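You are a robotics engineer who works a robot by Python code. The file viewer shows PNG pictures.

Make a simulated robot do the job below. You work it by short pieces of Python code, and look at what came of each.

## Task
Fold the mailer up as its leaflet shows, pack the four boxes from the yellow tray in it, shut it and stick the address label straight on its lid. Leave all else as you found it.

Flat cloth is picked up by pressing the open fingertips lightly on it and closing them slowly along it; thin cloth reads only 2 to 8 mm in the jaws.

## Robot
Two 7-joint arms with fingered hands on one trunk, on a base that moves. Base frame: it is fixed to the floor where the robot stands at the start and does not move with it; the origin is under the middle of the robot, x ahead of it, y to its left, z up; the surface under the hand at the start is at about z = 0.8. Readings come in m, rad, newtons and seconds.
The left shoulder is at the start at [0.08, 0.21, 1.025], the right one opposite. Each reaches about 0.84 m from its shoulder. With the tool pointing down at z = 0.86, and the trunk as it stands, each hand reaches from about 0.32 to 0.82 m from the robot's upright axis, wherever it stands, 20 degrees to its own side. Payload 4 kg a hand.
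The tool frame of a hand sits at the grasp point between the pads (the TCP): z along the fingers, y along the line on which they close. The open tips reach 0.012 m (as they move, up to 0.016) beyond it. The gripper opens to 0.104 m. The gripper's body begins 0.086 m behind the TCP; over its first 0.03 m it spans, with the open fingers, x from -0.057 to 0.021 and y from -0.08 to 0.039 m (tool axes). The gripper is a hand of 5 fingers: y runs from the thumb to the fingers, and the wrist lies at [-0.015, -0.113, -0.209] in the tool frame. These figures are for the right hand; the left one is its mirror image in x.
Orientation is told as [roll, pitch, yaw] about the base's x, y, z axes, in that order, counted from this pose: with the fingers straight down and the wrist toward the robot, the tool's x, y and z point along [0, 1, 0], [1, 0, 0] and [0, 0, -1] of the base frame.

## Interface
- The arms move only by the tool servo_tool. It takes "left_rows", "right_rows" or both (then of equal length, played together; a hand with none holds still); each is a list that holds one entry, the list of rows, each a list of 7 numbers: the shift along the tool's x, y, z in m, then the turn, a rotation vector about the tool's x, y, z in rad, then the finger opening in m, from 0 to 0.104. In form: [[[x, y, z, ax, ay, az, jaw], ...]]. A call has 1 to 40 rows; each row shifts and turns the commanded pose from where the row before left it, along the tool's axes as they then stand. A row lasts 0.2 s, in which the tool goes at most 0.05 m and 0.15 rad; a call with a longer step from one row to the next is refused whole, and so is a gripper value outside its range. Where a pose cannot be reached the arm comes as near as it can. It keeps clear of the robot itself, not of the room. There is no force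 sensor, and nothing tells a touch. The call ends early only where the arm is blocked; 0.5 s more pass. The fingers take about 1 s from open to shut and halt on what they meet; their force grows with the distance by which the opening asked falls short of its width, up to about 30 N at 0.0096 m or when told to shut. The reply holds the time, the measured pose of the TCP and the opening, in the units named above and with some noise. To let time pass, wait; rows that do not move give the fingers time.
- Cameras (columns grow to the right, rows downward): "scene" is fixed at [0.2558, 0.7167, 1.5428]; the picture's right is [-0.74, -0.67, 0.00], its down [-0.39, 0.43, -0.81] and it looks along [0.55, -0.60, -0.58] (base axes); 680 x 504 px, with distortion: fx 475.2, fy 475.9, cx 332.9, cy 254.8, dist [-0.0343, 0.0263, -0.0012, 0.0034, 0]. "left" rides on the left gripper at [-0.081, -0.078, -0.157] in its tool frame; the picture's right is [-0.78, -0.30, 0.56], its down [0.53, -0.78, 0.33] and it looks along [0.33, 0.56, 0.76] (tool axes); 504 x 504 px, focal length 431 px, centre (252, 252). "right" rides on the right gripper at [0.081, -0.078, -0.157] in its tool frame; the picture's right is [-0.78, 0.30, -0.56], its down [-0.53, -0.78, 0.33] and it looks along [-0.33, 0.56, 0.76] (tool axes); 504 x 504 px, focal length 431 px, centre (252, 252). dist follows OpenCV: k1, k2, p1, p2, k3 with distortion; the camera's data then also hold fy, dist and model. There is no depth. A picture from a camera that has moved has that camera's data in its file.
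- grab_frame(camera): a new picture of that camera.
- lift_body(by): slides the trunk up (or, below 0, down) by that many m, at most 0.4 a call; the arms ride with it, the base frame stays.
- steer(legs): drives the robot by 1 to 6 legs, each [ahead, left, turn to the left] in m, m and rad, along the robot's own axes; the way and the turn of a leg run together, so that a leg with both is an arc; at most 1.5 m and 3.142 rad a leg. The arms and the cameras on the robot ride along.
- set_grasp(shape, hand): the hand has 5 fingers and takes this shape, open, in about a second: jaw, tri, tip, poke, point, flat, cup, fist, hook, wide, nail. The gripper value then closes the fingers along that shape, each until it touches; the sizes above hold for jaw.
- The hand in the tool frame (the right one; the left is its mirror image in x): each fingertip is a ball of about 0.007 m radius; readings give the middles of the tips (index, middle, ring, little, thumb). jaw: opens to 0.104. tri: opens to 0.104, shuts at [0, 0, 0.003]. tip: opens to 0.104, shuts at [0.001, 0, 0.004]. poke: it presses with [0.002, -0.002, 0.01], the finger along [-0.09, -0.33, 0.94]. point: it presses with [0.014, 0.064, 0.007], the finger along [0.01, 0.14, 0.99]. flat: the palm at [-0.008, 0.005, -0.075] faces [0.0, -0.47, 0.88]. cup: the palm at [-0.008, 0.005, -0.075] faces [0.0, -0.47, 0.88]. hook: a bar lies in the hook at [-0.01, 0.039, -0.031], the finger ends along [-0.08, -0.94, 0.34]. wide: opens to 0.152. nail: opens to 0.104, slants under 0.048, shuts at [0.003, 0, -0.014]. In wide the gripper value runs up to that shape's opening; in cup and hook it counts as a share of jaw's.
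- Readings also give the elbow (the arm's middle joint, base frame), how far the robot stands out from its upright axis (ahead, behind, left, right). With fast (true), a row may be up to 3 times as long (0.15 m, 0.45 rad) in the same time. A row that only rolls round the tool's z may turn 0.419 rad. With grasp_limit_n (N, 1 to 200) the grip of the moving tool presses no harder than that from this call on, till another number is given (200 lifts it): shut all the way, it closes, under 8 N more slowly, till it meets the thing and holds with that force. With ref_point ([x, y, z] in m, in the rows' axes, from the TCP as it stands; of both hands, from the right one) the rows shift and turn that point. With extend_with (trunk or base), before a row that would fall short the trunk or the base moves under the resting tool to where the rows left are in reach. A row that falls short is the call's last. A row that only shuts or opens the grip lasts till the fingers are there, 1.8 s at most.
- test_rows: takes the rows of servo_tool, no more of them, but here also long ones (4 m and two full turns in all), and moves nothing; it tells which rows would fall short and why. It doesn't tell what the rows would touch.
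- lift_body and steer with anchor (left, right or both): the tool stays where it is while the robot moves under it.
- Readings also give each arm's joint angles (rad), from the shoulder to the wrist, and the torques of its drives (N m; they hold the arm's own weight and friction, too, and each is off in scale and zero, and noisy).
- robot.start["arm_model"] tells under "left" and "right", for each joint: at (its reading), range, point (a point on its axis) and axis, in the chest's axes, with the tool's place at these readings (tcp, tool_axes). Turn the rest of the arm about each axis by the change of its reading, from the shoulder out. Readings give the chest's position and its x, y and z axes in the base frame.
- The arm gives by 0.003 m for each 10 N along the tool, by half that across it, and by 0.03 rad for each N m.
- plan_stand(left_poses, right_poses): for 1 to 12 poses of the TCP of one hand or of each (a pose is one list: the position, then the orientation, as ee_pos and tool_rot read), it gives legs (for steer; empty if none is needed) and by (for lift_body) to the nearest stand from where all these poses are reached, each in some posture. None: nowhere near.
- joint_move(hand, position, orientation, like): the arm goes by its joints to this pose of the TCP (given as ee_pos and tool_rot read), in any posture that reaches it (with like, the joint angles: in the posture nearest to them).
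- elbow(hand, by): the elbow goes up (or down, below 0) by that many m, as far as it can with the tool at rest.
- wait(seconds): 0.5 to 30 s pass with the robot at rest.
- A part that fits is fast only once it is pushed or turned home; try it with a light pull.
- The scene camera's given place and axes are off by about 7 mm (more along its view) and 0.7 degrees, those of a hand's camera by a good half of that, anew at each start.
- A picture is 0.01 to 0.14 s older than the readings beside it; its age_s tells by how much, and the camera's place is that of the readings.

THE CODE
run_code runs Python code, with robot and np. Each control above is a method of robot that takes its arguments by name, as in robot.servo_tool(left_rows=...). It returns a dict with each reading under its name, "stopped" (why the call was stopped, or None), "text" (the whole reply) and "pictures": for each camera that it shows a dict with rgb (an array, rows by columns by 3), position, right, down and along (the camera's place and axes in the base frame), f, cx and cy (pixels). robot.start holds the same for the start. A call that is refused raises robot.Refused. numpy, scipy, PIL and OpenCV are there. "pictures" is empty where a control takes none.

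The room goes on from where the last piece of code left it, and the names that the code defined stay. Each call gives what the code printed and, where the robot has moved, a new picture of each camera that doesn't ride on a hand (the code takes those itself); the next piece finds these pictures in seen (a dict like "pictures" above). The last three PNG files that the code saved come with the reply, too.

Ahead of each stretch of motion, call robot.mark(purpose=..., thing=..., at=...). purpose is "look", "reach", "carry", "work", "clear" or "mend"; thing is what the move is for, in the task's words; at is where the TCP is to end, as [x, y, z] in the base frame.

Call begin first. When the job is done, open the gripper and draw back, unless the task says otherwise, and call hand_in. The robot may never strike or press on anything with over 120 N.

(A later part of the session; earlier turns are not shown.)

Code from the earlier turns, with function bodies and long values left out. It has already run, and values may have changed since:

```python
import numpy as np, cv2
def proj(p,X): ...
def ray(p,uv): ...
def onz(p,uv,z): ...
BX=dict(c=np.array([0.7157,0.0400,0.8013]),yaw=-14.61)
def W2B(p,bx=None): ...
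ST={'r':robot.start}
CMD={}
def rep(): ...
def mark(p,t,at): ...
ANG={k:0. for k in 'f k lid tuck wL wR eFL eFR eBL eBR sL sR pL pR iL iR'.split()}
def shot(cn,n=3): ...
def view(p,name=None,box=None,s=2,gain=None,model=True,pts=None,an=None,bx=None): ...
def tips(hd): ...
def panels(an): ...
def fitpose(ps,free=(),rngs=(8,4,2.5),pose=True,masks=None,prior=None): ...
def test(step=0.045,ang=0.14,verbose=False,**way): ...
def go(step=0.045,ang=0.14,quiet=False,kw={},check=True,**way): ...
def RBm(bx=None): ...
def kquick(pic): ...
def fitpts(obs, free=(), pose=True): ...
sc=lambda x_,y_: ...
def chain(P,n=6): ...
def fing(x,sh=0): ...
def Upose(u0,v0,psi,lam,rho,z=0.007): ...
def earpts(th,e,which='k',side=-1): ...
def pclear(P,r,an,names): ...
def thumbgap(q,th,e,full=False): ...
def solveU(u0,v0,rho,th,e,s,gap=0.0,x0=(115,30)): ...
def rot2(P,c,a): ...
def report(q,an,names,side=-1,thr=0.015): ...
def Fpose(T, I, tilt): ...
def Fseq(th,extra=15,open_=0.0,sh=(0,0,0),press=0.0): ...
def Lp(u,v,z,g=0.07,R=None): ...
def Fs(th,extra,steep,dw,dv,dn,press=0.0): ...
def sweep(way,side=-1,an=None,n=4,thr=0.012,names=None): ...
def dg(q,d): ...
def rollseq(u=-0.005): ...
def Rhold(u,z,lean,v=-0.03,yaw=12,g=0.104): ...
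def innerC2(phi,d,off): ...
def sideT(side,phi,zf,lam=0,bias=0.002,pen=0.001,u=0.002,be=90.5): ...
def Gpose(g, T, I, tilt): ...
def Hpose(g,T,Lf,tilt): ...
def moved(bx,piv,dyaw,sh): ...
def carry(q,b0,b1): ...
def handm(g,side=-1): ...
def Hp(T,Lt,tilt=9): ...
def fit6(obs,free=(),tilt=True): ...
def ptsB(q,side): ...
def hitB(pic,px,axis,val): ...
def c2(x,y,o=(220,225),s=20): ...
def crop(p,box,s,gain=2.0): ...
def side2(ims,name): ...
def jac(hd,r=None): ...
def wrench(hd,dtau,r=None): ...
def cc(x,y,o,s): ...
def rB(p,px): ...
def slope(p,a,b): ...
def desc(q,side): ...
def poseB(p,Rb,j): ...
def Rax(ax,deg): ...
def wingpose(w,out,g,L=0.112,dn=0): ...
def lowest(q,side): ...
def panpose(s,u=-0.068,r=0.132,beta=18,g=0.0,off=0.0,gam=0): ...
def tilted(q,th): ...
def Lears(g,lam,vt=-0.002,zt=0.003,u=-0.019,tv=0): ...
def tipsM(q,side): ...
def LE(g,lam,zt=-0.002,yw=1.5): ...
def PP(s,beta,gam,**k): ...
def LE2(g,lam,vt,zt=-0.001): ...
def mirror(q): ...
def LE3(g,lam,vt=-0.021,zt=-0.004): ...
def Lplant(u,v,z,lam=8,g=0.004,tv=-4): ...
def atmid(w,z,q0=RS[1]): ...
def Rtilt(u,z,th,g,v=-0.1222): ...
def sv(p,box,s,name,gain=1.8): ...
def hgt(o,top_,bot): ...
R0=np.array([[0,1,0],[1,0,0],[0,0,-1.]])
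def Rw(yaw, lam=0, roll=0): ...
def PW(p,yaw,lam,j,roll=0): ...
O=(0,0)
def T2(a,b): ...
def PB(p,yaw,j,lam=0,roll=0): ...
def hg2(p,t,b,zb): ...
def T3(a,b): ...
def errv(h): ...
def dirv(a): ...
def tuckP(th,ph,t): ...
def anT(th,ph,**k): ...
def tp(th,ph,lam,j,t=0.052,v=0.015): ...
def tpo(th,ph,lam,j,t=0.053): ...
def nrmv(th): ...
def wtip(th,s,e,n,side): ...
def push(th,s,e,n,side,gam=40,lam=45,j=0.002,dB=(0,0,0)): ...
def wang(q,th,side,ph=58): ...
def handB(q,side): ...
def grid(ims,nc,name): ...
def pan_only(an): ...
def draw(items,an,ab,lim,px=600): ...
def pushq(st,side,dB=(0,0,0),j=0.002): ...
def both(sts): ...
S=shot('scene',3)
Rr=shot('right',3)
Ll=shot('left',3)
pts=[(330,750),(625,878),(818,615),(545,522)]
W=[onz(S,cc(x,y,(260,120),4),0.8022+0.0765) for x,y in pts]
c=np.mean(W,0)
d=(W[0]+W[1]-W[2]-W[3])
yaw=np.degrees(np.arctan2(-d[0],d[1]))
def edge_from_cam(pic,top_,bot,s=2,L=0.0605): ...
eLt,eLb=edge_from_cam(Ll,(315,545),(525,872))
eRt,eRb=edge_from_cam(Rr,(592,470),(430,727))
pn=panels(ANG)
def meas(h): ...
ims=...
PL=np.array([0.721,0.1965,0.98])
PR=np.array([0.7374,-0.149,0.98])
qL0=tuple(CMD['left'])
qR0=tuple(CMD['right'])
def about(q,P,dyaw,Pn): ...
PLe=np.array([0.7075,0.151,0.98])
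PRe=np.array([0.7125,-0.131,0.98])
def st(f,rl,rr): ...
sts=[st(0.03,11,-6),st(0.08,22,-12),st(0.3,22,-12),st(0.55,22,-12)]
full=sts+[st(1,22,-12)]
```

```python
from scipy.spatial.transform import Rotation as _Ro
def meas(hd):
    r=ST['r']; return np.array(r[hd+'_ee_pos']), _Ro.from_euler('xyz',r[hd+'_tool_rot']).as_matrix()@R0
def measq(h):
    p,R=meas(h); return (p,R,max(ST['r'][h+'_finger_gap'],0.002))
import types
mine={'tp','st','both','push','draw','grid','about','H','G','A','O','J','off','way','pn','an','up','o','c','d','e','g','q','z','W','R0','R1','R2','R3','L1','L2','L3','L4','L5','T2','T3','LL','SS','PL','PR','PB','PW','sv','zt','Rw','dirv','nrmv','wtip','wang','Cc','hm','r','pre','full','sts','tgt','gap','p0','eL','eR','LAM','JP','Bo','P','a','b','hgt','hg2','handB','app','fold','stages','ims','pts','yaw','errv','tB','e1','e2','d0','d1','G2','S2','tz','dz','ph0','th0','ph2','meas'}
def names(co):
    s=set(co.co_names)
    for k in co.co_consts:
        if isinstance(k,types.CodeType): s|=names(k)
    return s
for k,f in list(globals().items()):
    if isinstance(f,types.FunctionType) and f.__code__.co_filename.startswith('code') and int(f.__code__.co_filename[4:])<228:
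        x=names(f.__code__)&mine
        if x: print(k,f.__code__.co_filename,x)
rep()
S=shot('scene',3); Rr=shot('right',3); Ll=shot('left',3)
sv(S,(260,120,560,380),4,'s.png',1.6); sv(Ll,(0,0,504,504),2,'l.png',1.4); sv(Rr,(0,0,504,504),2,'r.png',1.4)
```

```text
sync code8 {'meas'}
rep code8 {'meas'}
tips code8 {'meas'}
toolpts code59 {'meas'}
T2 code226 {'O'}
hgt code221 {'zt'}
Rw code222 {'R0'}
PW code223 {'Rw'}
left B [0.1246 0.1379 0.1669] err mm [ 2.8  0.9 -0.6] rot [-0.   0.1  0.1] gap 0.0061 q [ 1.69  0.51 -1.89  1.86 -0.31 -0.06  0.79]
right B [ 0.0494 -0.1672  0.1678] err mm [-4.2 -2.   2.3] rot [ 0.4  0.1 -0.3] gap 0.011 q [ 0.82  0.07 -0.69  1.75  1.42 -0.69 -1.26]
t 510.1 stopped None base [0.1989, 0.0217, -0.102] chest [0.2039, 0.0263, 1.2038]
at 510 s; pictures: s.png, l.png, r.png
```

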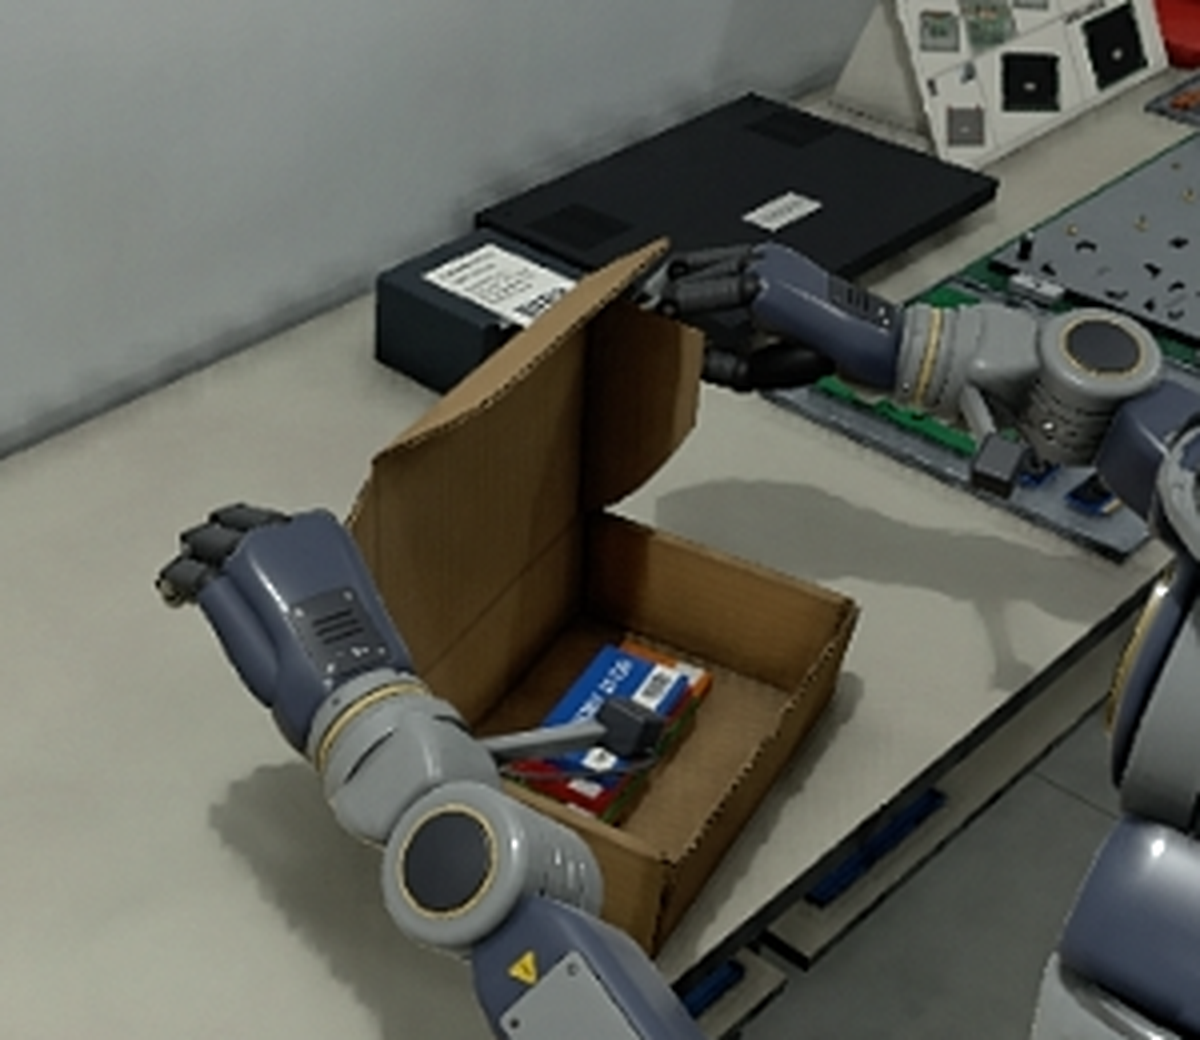

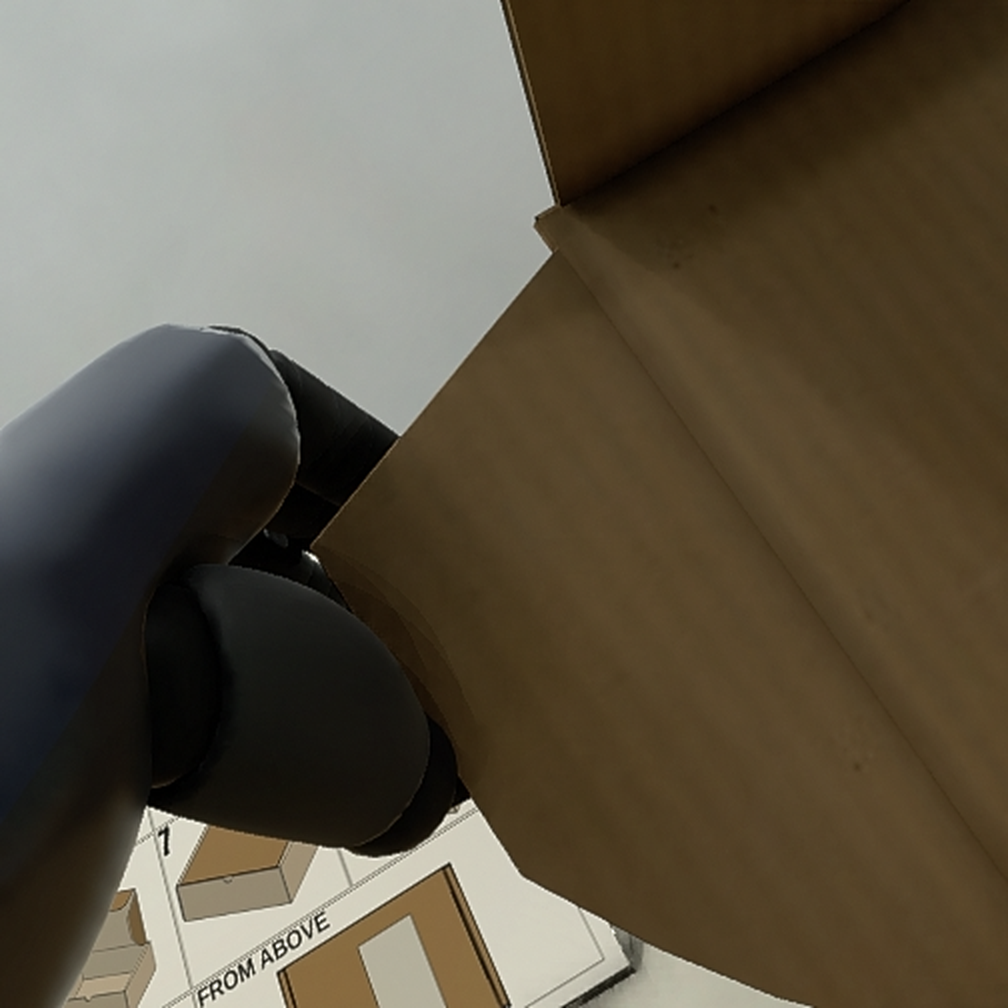

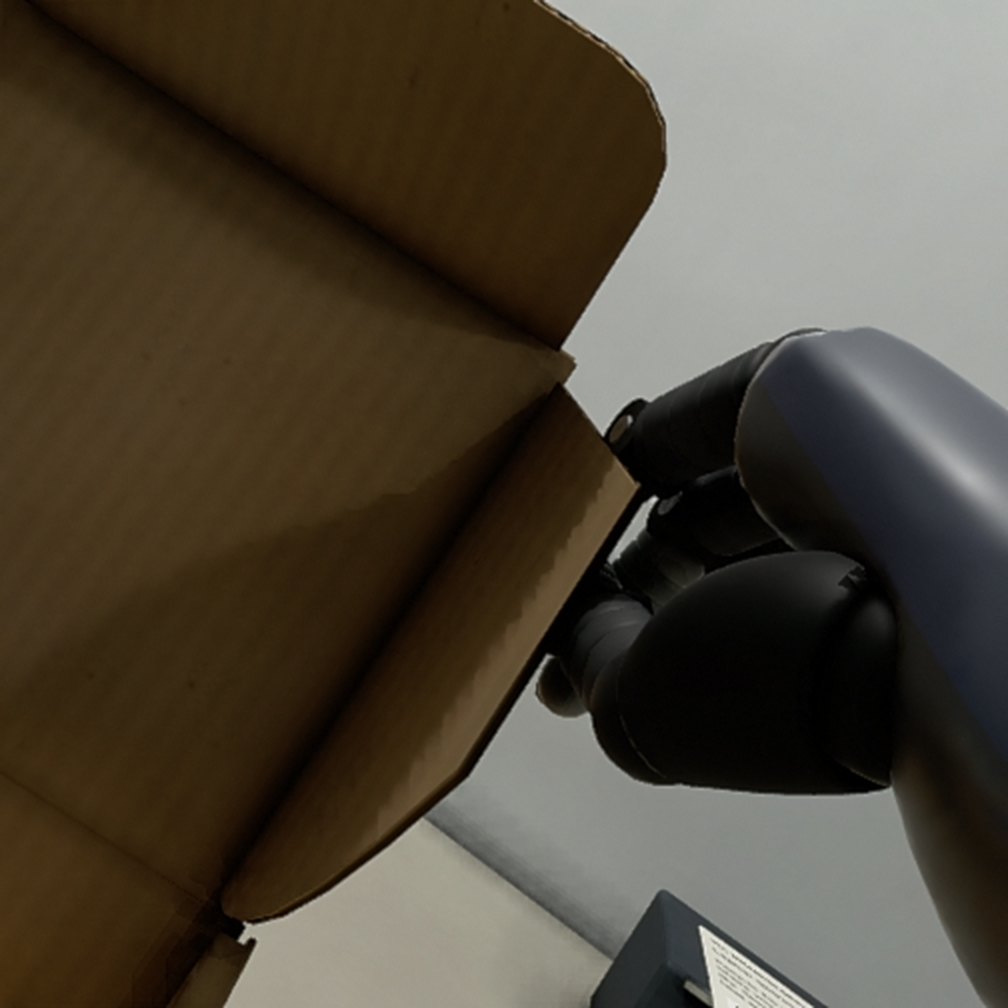

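```python
print({h:np.round(ST['r'][h+'_fingertips'],4).tolist() for h in ('left','right')})
pts=[(668,862),(858,600),(605,508)]
W_=[onz(S,cc(x,y,(260,120),4),0.8022+0.0765) for x,y in pts]; print(np.round(W_,4))
d_=W_[0]-W_[1]; BX['yaw']=np.degrees(np.arctan2(-d_[0],d_[1])); c_=(W_[0]+W_[2])/2; BX['c']=np.array([c_[0],c_[1],0.8022]); print(BX)
eLt,eLb=edge_from_cam(Ll,(315,545),(520,872)); eRt,eRb=edge_from_cam(Rr,(640,487),(468,775))
ANG.update(anT(0,53,wL=8,wR=60))
fitpose([S],free=('lid','wR'),rngs=(14,8,4))
fitpose([S,Ll,Rr],free=('k','lid','tuck','wL','wR'),rngs=(14,8,4,2.5))
print(eLt,eLb,W2B(eLt),W2B(eLb)); print(eRt,eRb,W2B(eRt),W2B(eRb))
view(S,'s.png',box=(260,120,560,380),s=4,gain=1.6); view(Ll,'l.png',s=2,gain=1.4); view(Rr,'r.png',s=2,gain=1.4)
```

```text
{'left': [[-0.0063, 0.0097, 0.0035], [0.0106, 0.01, 0.0043], [0.0267, 0.0098, -0.0002], [0.0417, 0.0117, -0.0117], [0.0008, -0.0099, 0.0031]], 'right': [[0.0047, 0.0252, 0.0035], [-0.0115, 0.0009, 0.0001], [-0.0277, 0.0183, 0.0], [-0.0433, 0.021, -0.0118], [0.0029, 0.018, -0.0102]]}
[[ 0.5568  0.0969  0.8787]
 [ 0.5892 -0.1542  0.8787]
 [ 0.7495 -0.1349  0.8787]]
{'c': array([ 0.6531, -0.019 ,  0.8022]), 'yaw': np.float64(7.350984234634953)}
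fit [291] {'c': array([ 0.6575, -0.0198,  0.8022]), 'yaw': np.float64(7.241236074660299)} {'lid': -1.6, 'wR': 66.3} rms 0.73
fit [240, 38, 93] {'c': array([ 0.6564, -0.0162,  0.8022]), 'yaw': np.float64(7.289604813598391)} {'k': 87.4, 'lid': -3.4, 'tuck': 61.2, 'wL': 21.9, 'wR': 67.5} rms 0.91
[0.719  0.172  1.0062] [0.7188 0.1732 0.9457] [0.086  0.1787 0.204 ] [0.0859 0.1799 0.1435]
[ 0.7098 -0.1491  1.0089] [ 0.7097 -0.1514  0.9485] [ 0.036  -0.1386  0.2067] [ 0.0357 -0.1409  0.1463]
at 510 s; pictures: s.png, l.png, r.png
```

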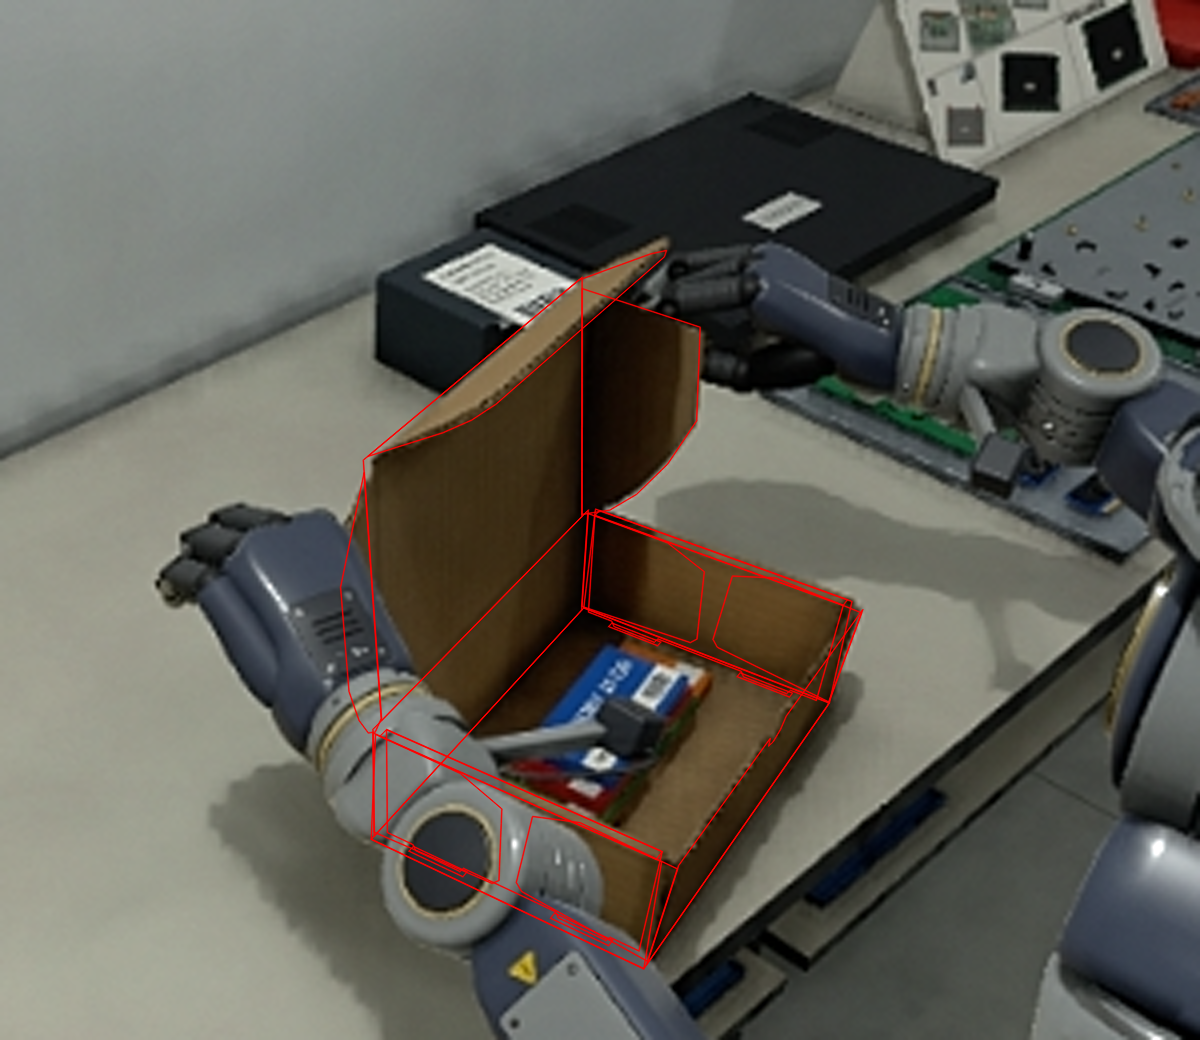

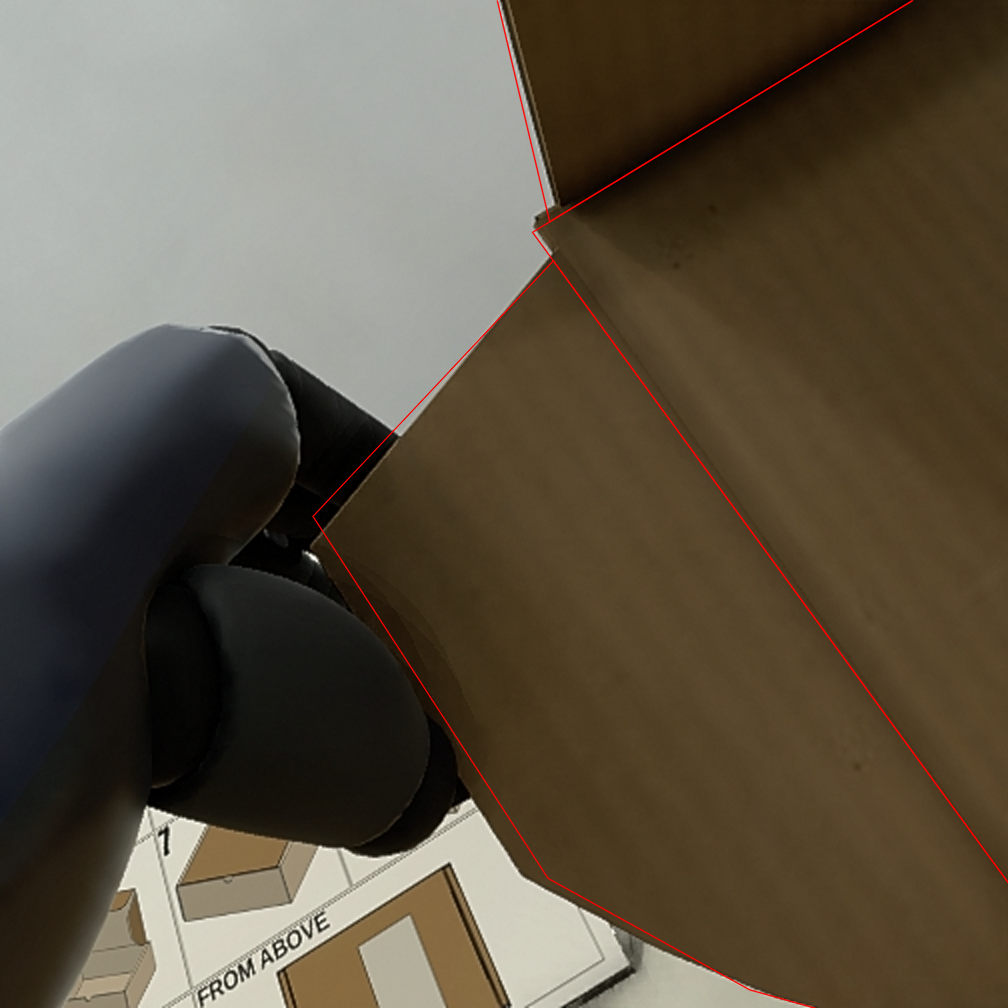

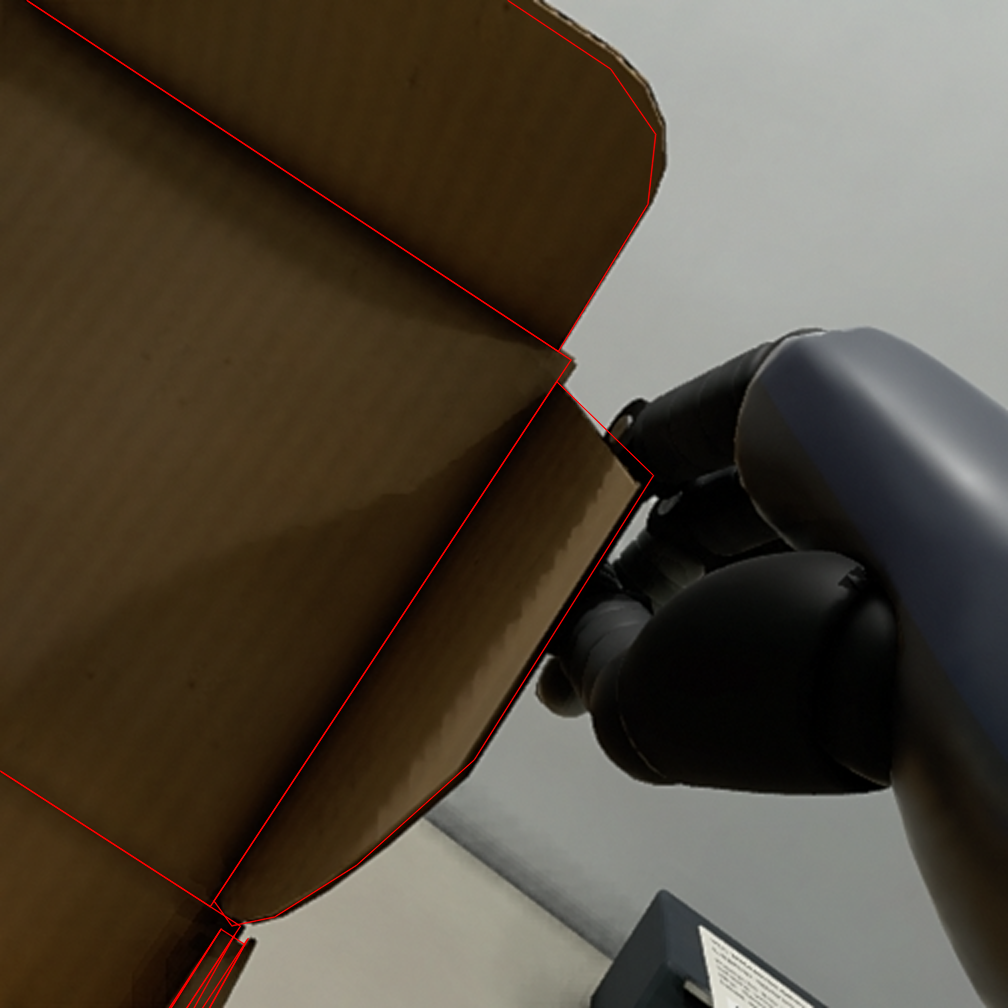

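```python
qL1=tuple(CMD['left']); qR1=tuple(CMD['right'])
def arc(a): a=np.radians(a); return np.array([-0.066*np.sin(a),0.066*np.cos(a),0])
def shq(q,dB): return (q[0]+RBm()@np.array(dB,float),q[1],q[2])
go(left=[shq(qL1,arc(16)-arc(8)+[0,-0.004,0]),shq(qL1,arc(27)-arc(8)+[0,-0.007,0])],step=0.006)
S=shot('scene',3); Rr=shot('right',3); Ll=shot('left',3)
view(S,'s.png',box=(260,120,560,380),s=4,gain=1.6); view(Ll,'l.png',s=2,gain=1.4); view(Rr,'r.png',s=2,gain=1.4)
print(np.round(ST['r']['right_fingertips'],4).tolist())
```

```text
left B [0.1127 0.1502 0.1676] err mm [2.2 2.7 0.1] rot [0.  0.  0.1] gap 0.0065 q [ 1.82  0.48 -2.03  1.92 -0.34 -0.09  0.76]
right B [ 0.066  -0.1452  0.1681] err mm [-4.3 -2.5  2.6] rot [ 0.4  0.1 -0.4] gap 0.0123 q [ 0.82  0.07 -0.69  1.75  1.41 -0.69 -1.26]
t 511.6 stopped None base [0.1989, 0.0217, -0.102] chest [0.2038, 0.0263, 1.2038]
[[0.0044, 0.0259, 0.0037], [-0.0105, 0.0032, 0.001], [-0.0276, 0.0161, -0.0005], [-0.0427, 0.0174, -0.0122], [0.0038, 0.0151, -0.0084]]
at 512 s; pictures: scene, s.png, l.png, r.png
```

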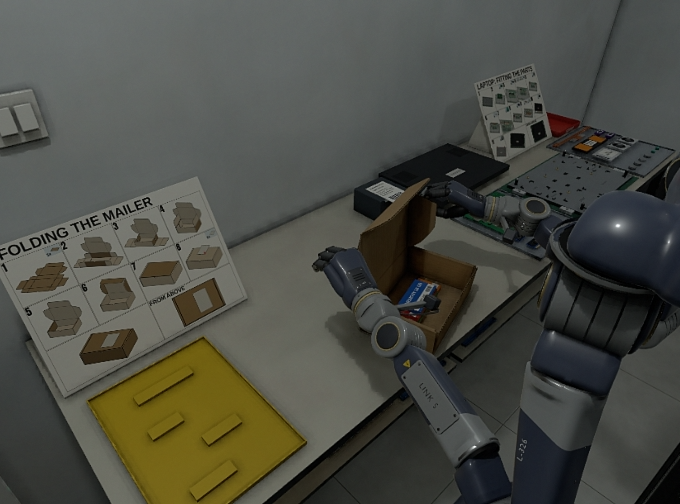

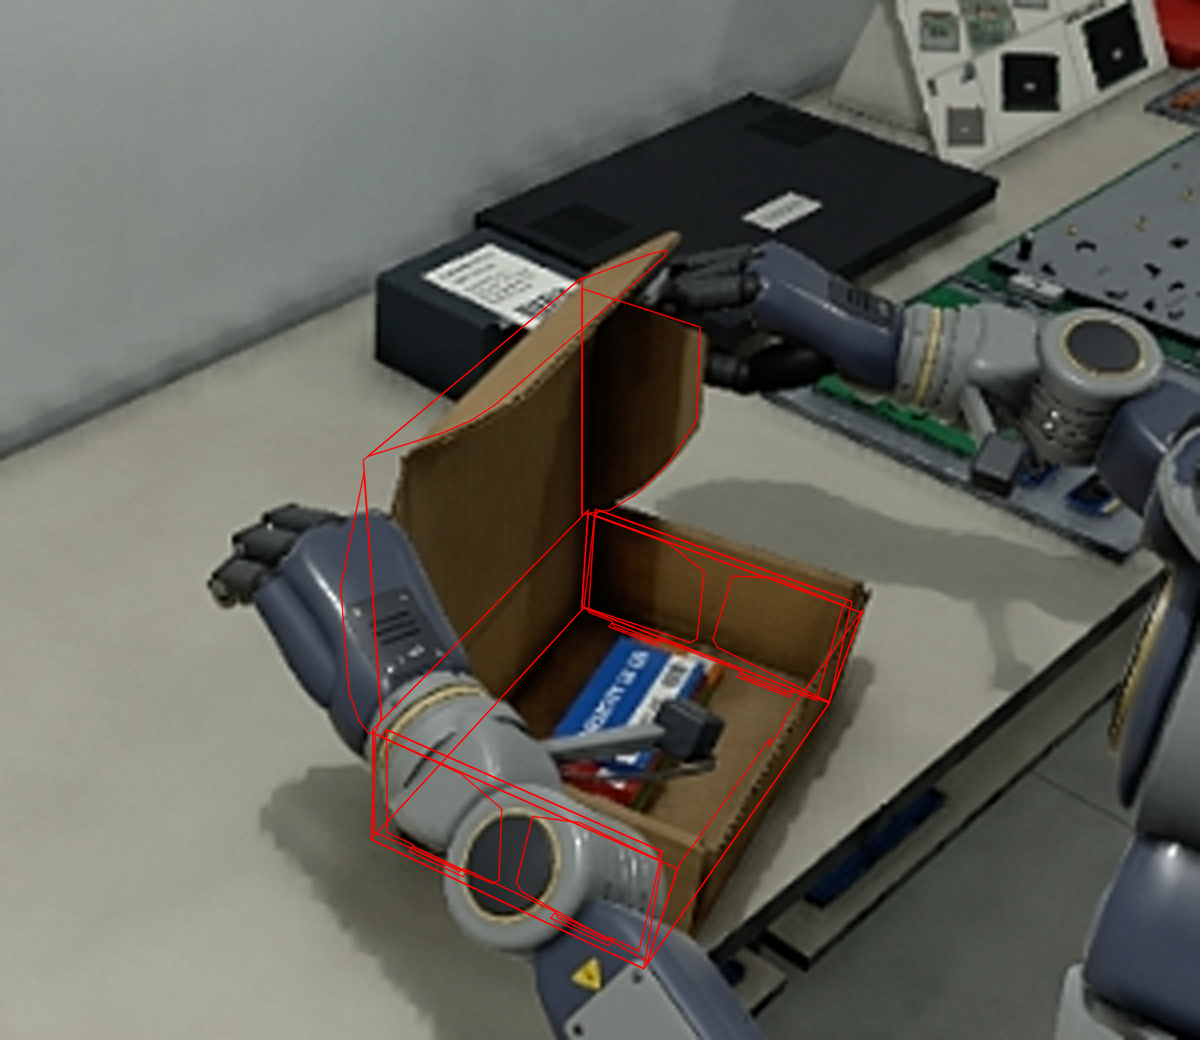

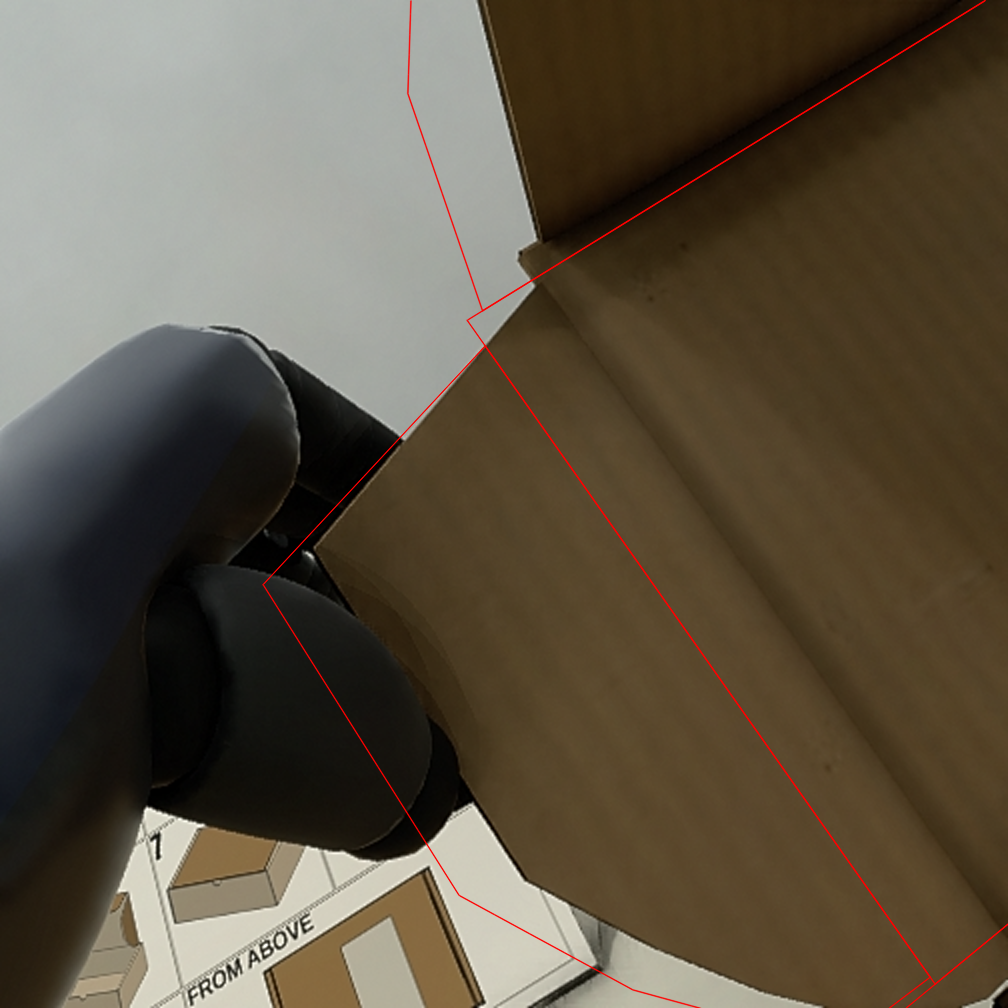

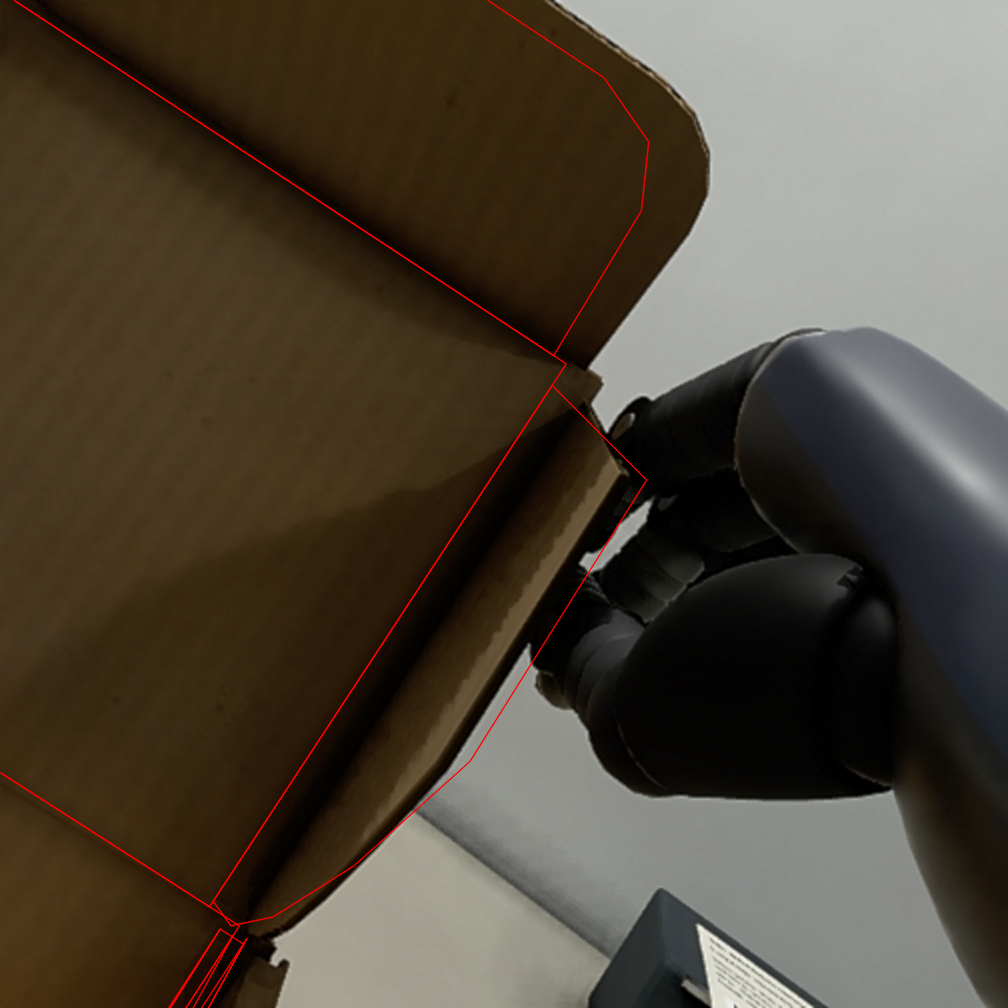

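```python
from scipy.optimize import least_squares
def cornerfit(obs,free=('lid','wL','wR'),x0=None):
    # obs: (pic, px(real), panel, vertex index)
    def res(x):
        bx={'c':np.array([x[0],x[1],0.8022]),'yaw':x[2]}; an_=dict(ANG)
        for k,v in zip(free,x[3:]): an_[k]=v
        pn_=panels(an_); out=[]
        for pic,px,nm,i in obs:
            Pw=bx['c']+Rax((0,0,1),bx['yaw'])@np.array(pn_[nm][i])
            uv=np.array(proj(pic,Pw)).ravel()[:2]; dist=np.linalg.norm(Pw-np.array(pic['position']))
            out+=list((uv-np.array(px))*dist/450*1000*(0.5 if dist>0.6 else 1))
        return np.array(out)
    x0=[BX['c'][0],BX['c'][1],BX['yaw']]+[ANG[k] for k in free]
    s_=least_squares(res,x0,x_scale=[0.001,0.001,1]+[1]*len(free))
    BX['c']=np.array([s_.x[0],s_.x[1],0.8022]); BX['yaw']=s_.x[2]
    for k,v in zip(free,s_.x[3:]): ANG[k]=v
    print(np.round(s_.x,4),free,'res mm',np.round(s_.fun,1))
pn=panels(ANG); print(np.round(pn['f'],3).tolist())
so=(260,120)
obs=[(Ll,cc(315,548,O,2),'wL',5),(Ll,cc(526,878,O,2),'wL',4),(Ll,cc(537,285,O,2),'wL',6),(Ll,cc(521,256,O,2),'lid',2),
(Rr,cc(622,468,O,2),'wR',5),(Rr,cc(445,770,O,2),'wR',4),(Rr,cc(600,380,O,2),'lid',1),
(S,cc(402,460,so,4),'lid',2),(S,cc(703,333,so,4),'wR',5),(S,cc(701,420,so,4),'wR',4)]
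fi=[i for i,p in enumerate(pn['f']) if p[2]>0.07 and abs(p[1])>0.11]; print(fi)
for i in fi: obs.append((S,cc(*((703,852) if pn['f'][i][1]>0 else (871,592)),so,4),'f',i))
cornerfit(obs)
view(S,'s.png',box=(260,120,560,380),s=4,gain=1.6); view(Ll,'l.png',s=2,gain=1.4); view(Rr,'r.png',s=2,gain=1.4)
print([W2B(t).round(4).tolist() for t in tips('right')]); print([W2B(t).round(4).tolist() for t in tips('left')])
```

```text
[[-0.082, -0.123, 0.0], [-0.089, -0.123, 0.075], [-0.089, -0.011, 0.075], [-0.089, -0.008, 0.067], [-0.088, 0.0, 0.065], [-0.089, 0.008, 0.067], [-0.089, 0.011, 0.075], [-0.089, 0.123, 0.075], [-0.082, 0.123, 0.0]]
[1, 7]
[ 0.6564 -0.032  10.0179 -0.8523 18.2715 84.1219] ('lid', 'wL', 'wR') res mm [-0.4  0.2  0.3  0.1 -0.   1.6 -0.7  1.8  1.1  1.1 -0.3 -0.7  1.2  0.8 -0.2 -0.5  1.4  1.1 -0.4  2.9 -0.8 -0.6  2.1 -1.2]
[[0.0775, -0.1238, 0.1876], [0.0671, -0.142, 0.1701], [0.0774, -0.157, 0.1815], [0.0728, -0.174, 0.189], [0.0622, -0.1287, 0.1853]]
[[0.1266, 0.1506, 0.1737], [0.1358, 0.1648, 0.1735], [0.1405, 0.1806, 0.1758], [0.1407, 0.1979, 0.1838], [0.1199, 0.162, 0.1565]]
at 512 s; pictures: s.png, l.png, r.png
```

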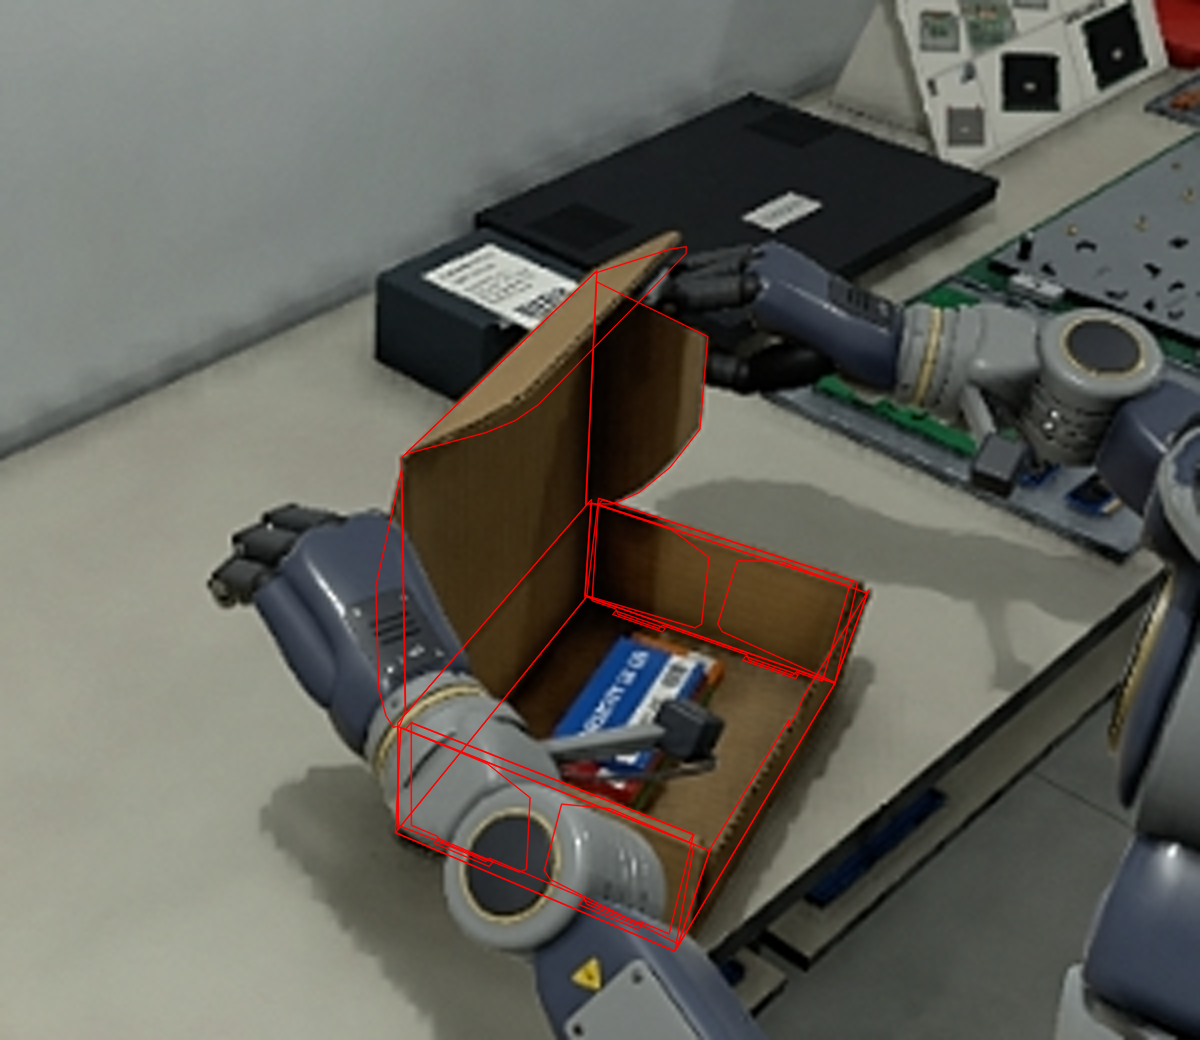

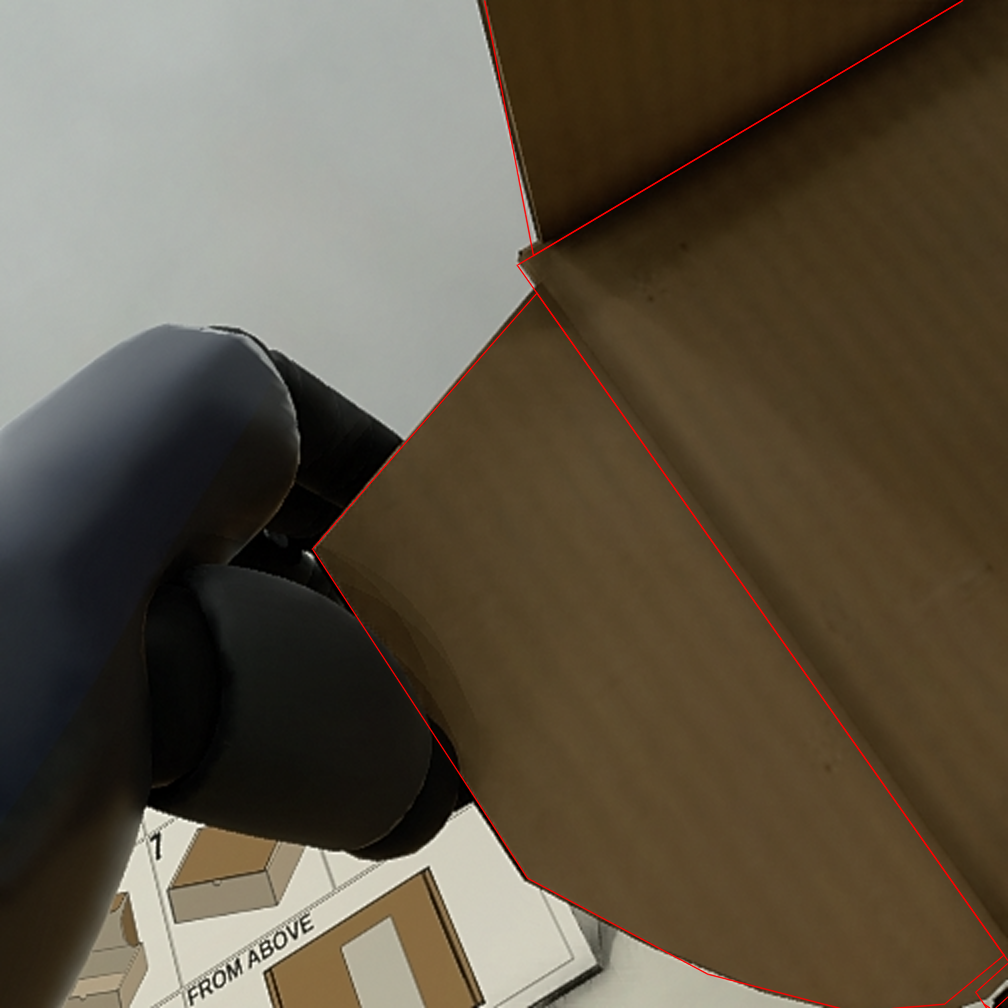

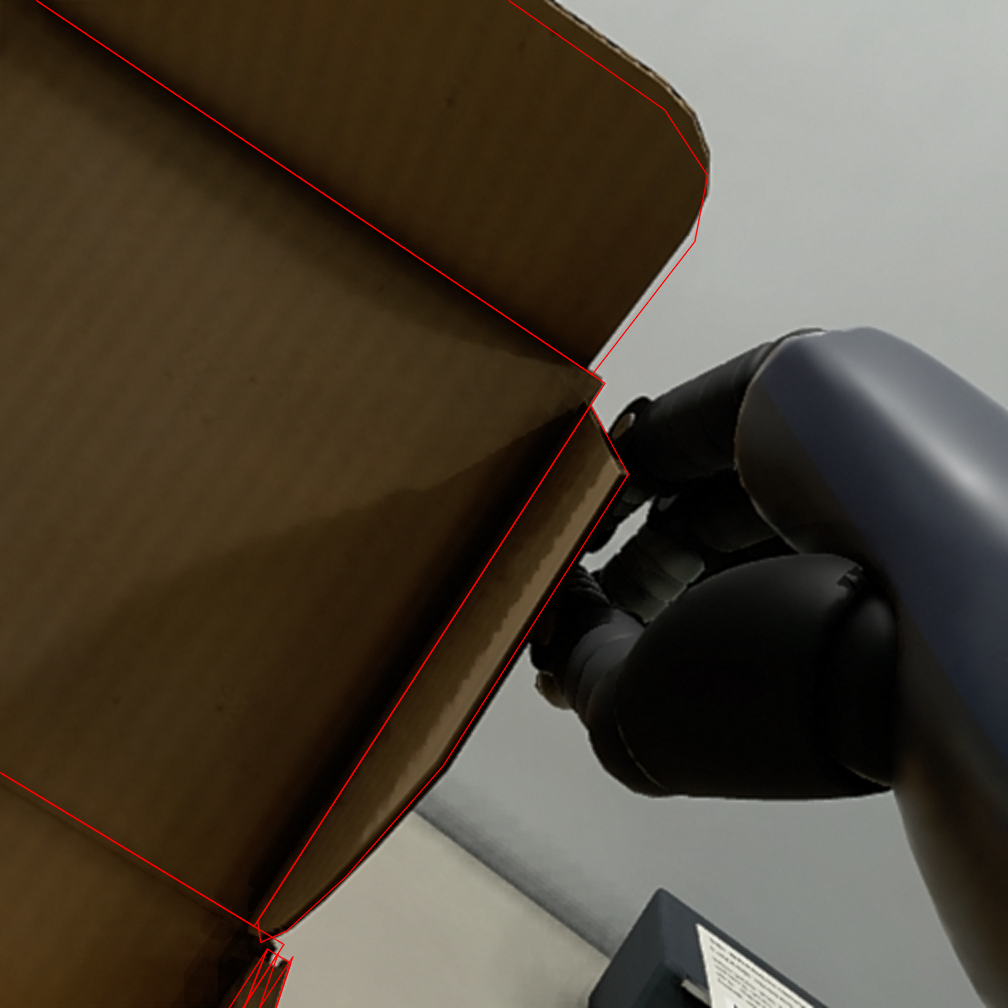

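```python
qL2=tuple(CMD['left'])
def shw(q,d,j=None): return (q[0]+np.array(d,float),q[1],q[2] if j is None else j)
go(left=[shw(qL2,(-0.003,-0.008,0)),shw(qL2,(0.001,-0.02,0)),shw(qL2,(0.008,-0.033,0))],step=0.007)
S=shot('scene',3); Rr=shot('right',3); Ll=shot('left',3)
sv(S,(260,120,560,380),4,'s.png',1.6); sv(Ll,(0,0,504,504),2,'l.png',1.4); sv(Rr,(0,0,504,504),2,'r.png',1.4)
print(np.round(ST['r']['right_fingertips'],4).tolist())
```

```text
left B [0.1233 0.1247 0.1683] err mm [1.  1.  0.8] rot [-0.5 -0.   0.3] gap 0.005 q [ 1.75  0.36 -2.01  1.9  -0.39 -0.14  0.71]
right B [ 0.0637 -0.1344  0.1653] err mm [-2.5 -4.1 -0.2] rot [ 0.4  0.2 -0.6] gap 0.0124 q [ 0.83  0.07 -0.69  1.75  1.41 -0.69 -1.26]
t 513.6 stopped None base [0.1989, 0.0217, -0.102] chest [0.2038, 0.0251, 1.2028]
[[0.0046, 0.0263, 0.0037], [-0.0105, 0.0032, 0.001], [-0.0276, 0.0161, -0.0005], [-0.0427, 0.0174, -0.0122], [0.0026, 0.0124, -0.0058]]
at 514 s; pictures: scene, s.png, l.png, r.png
```

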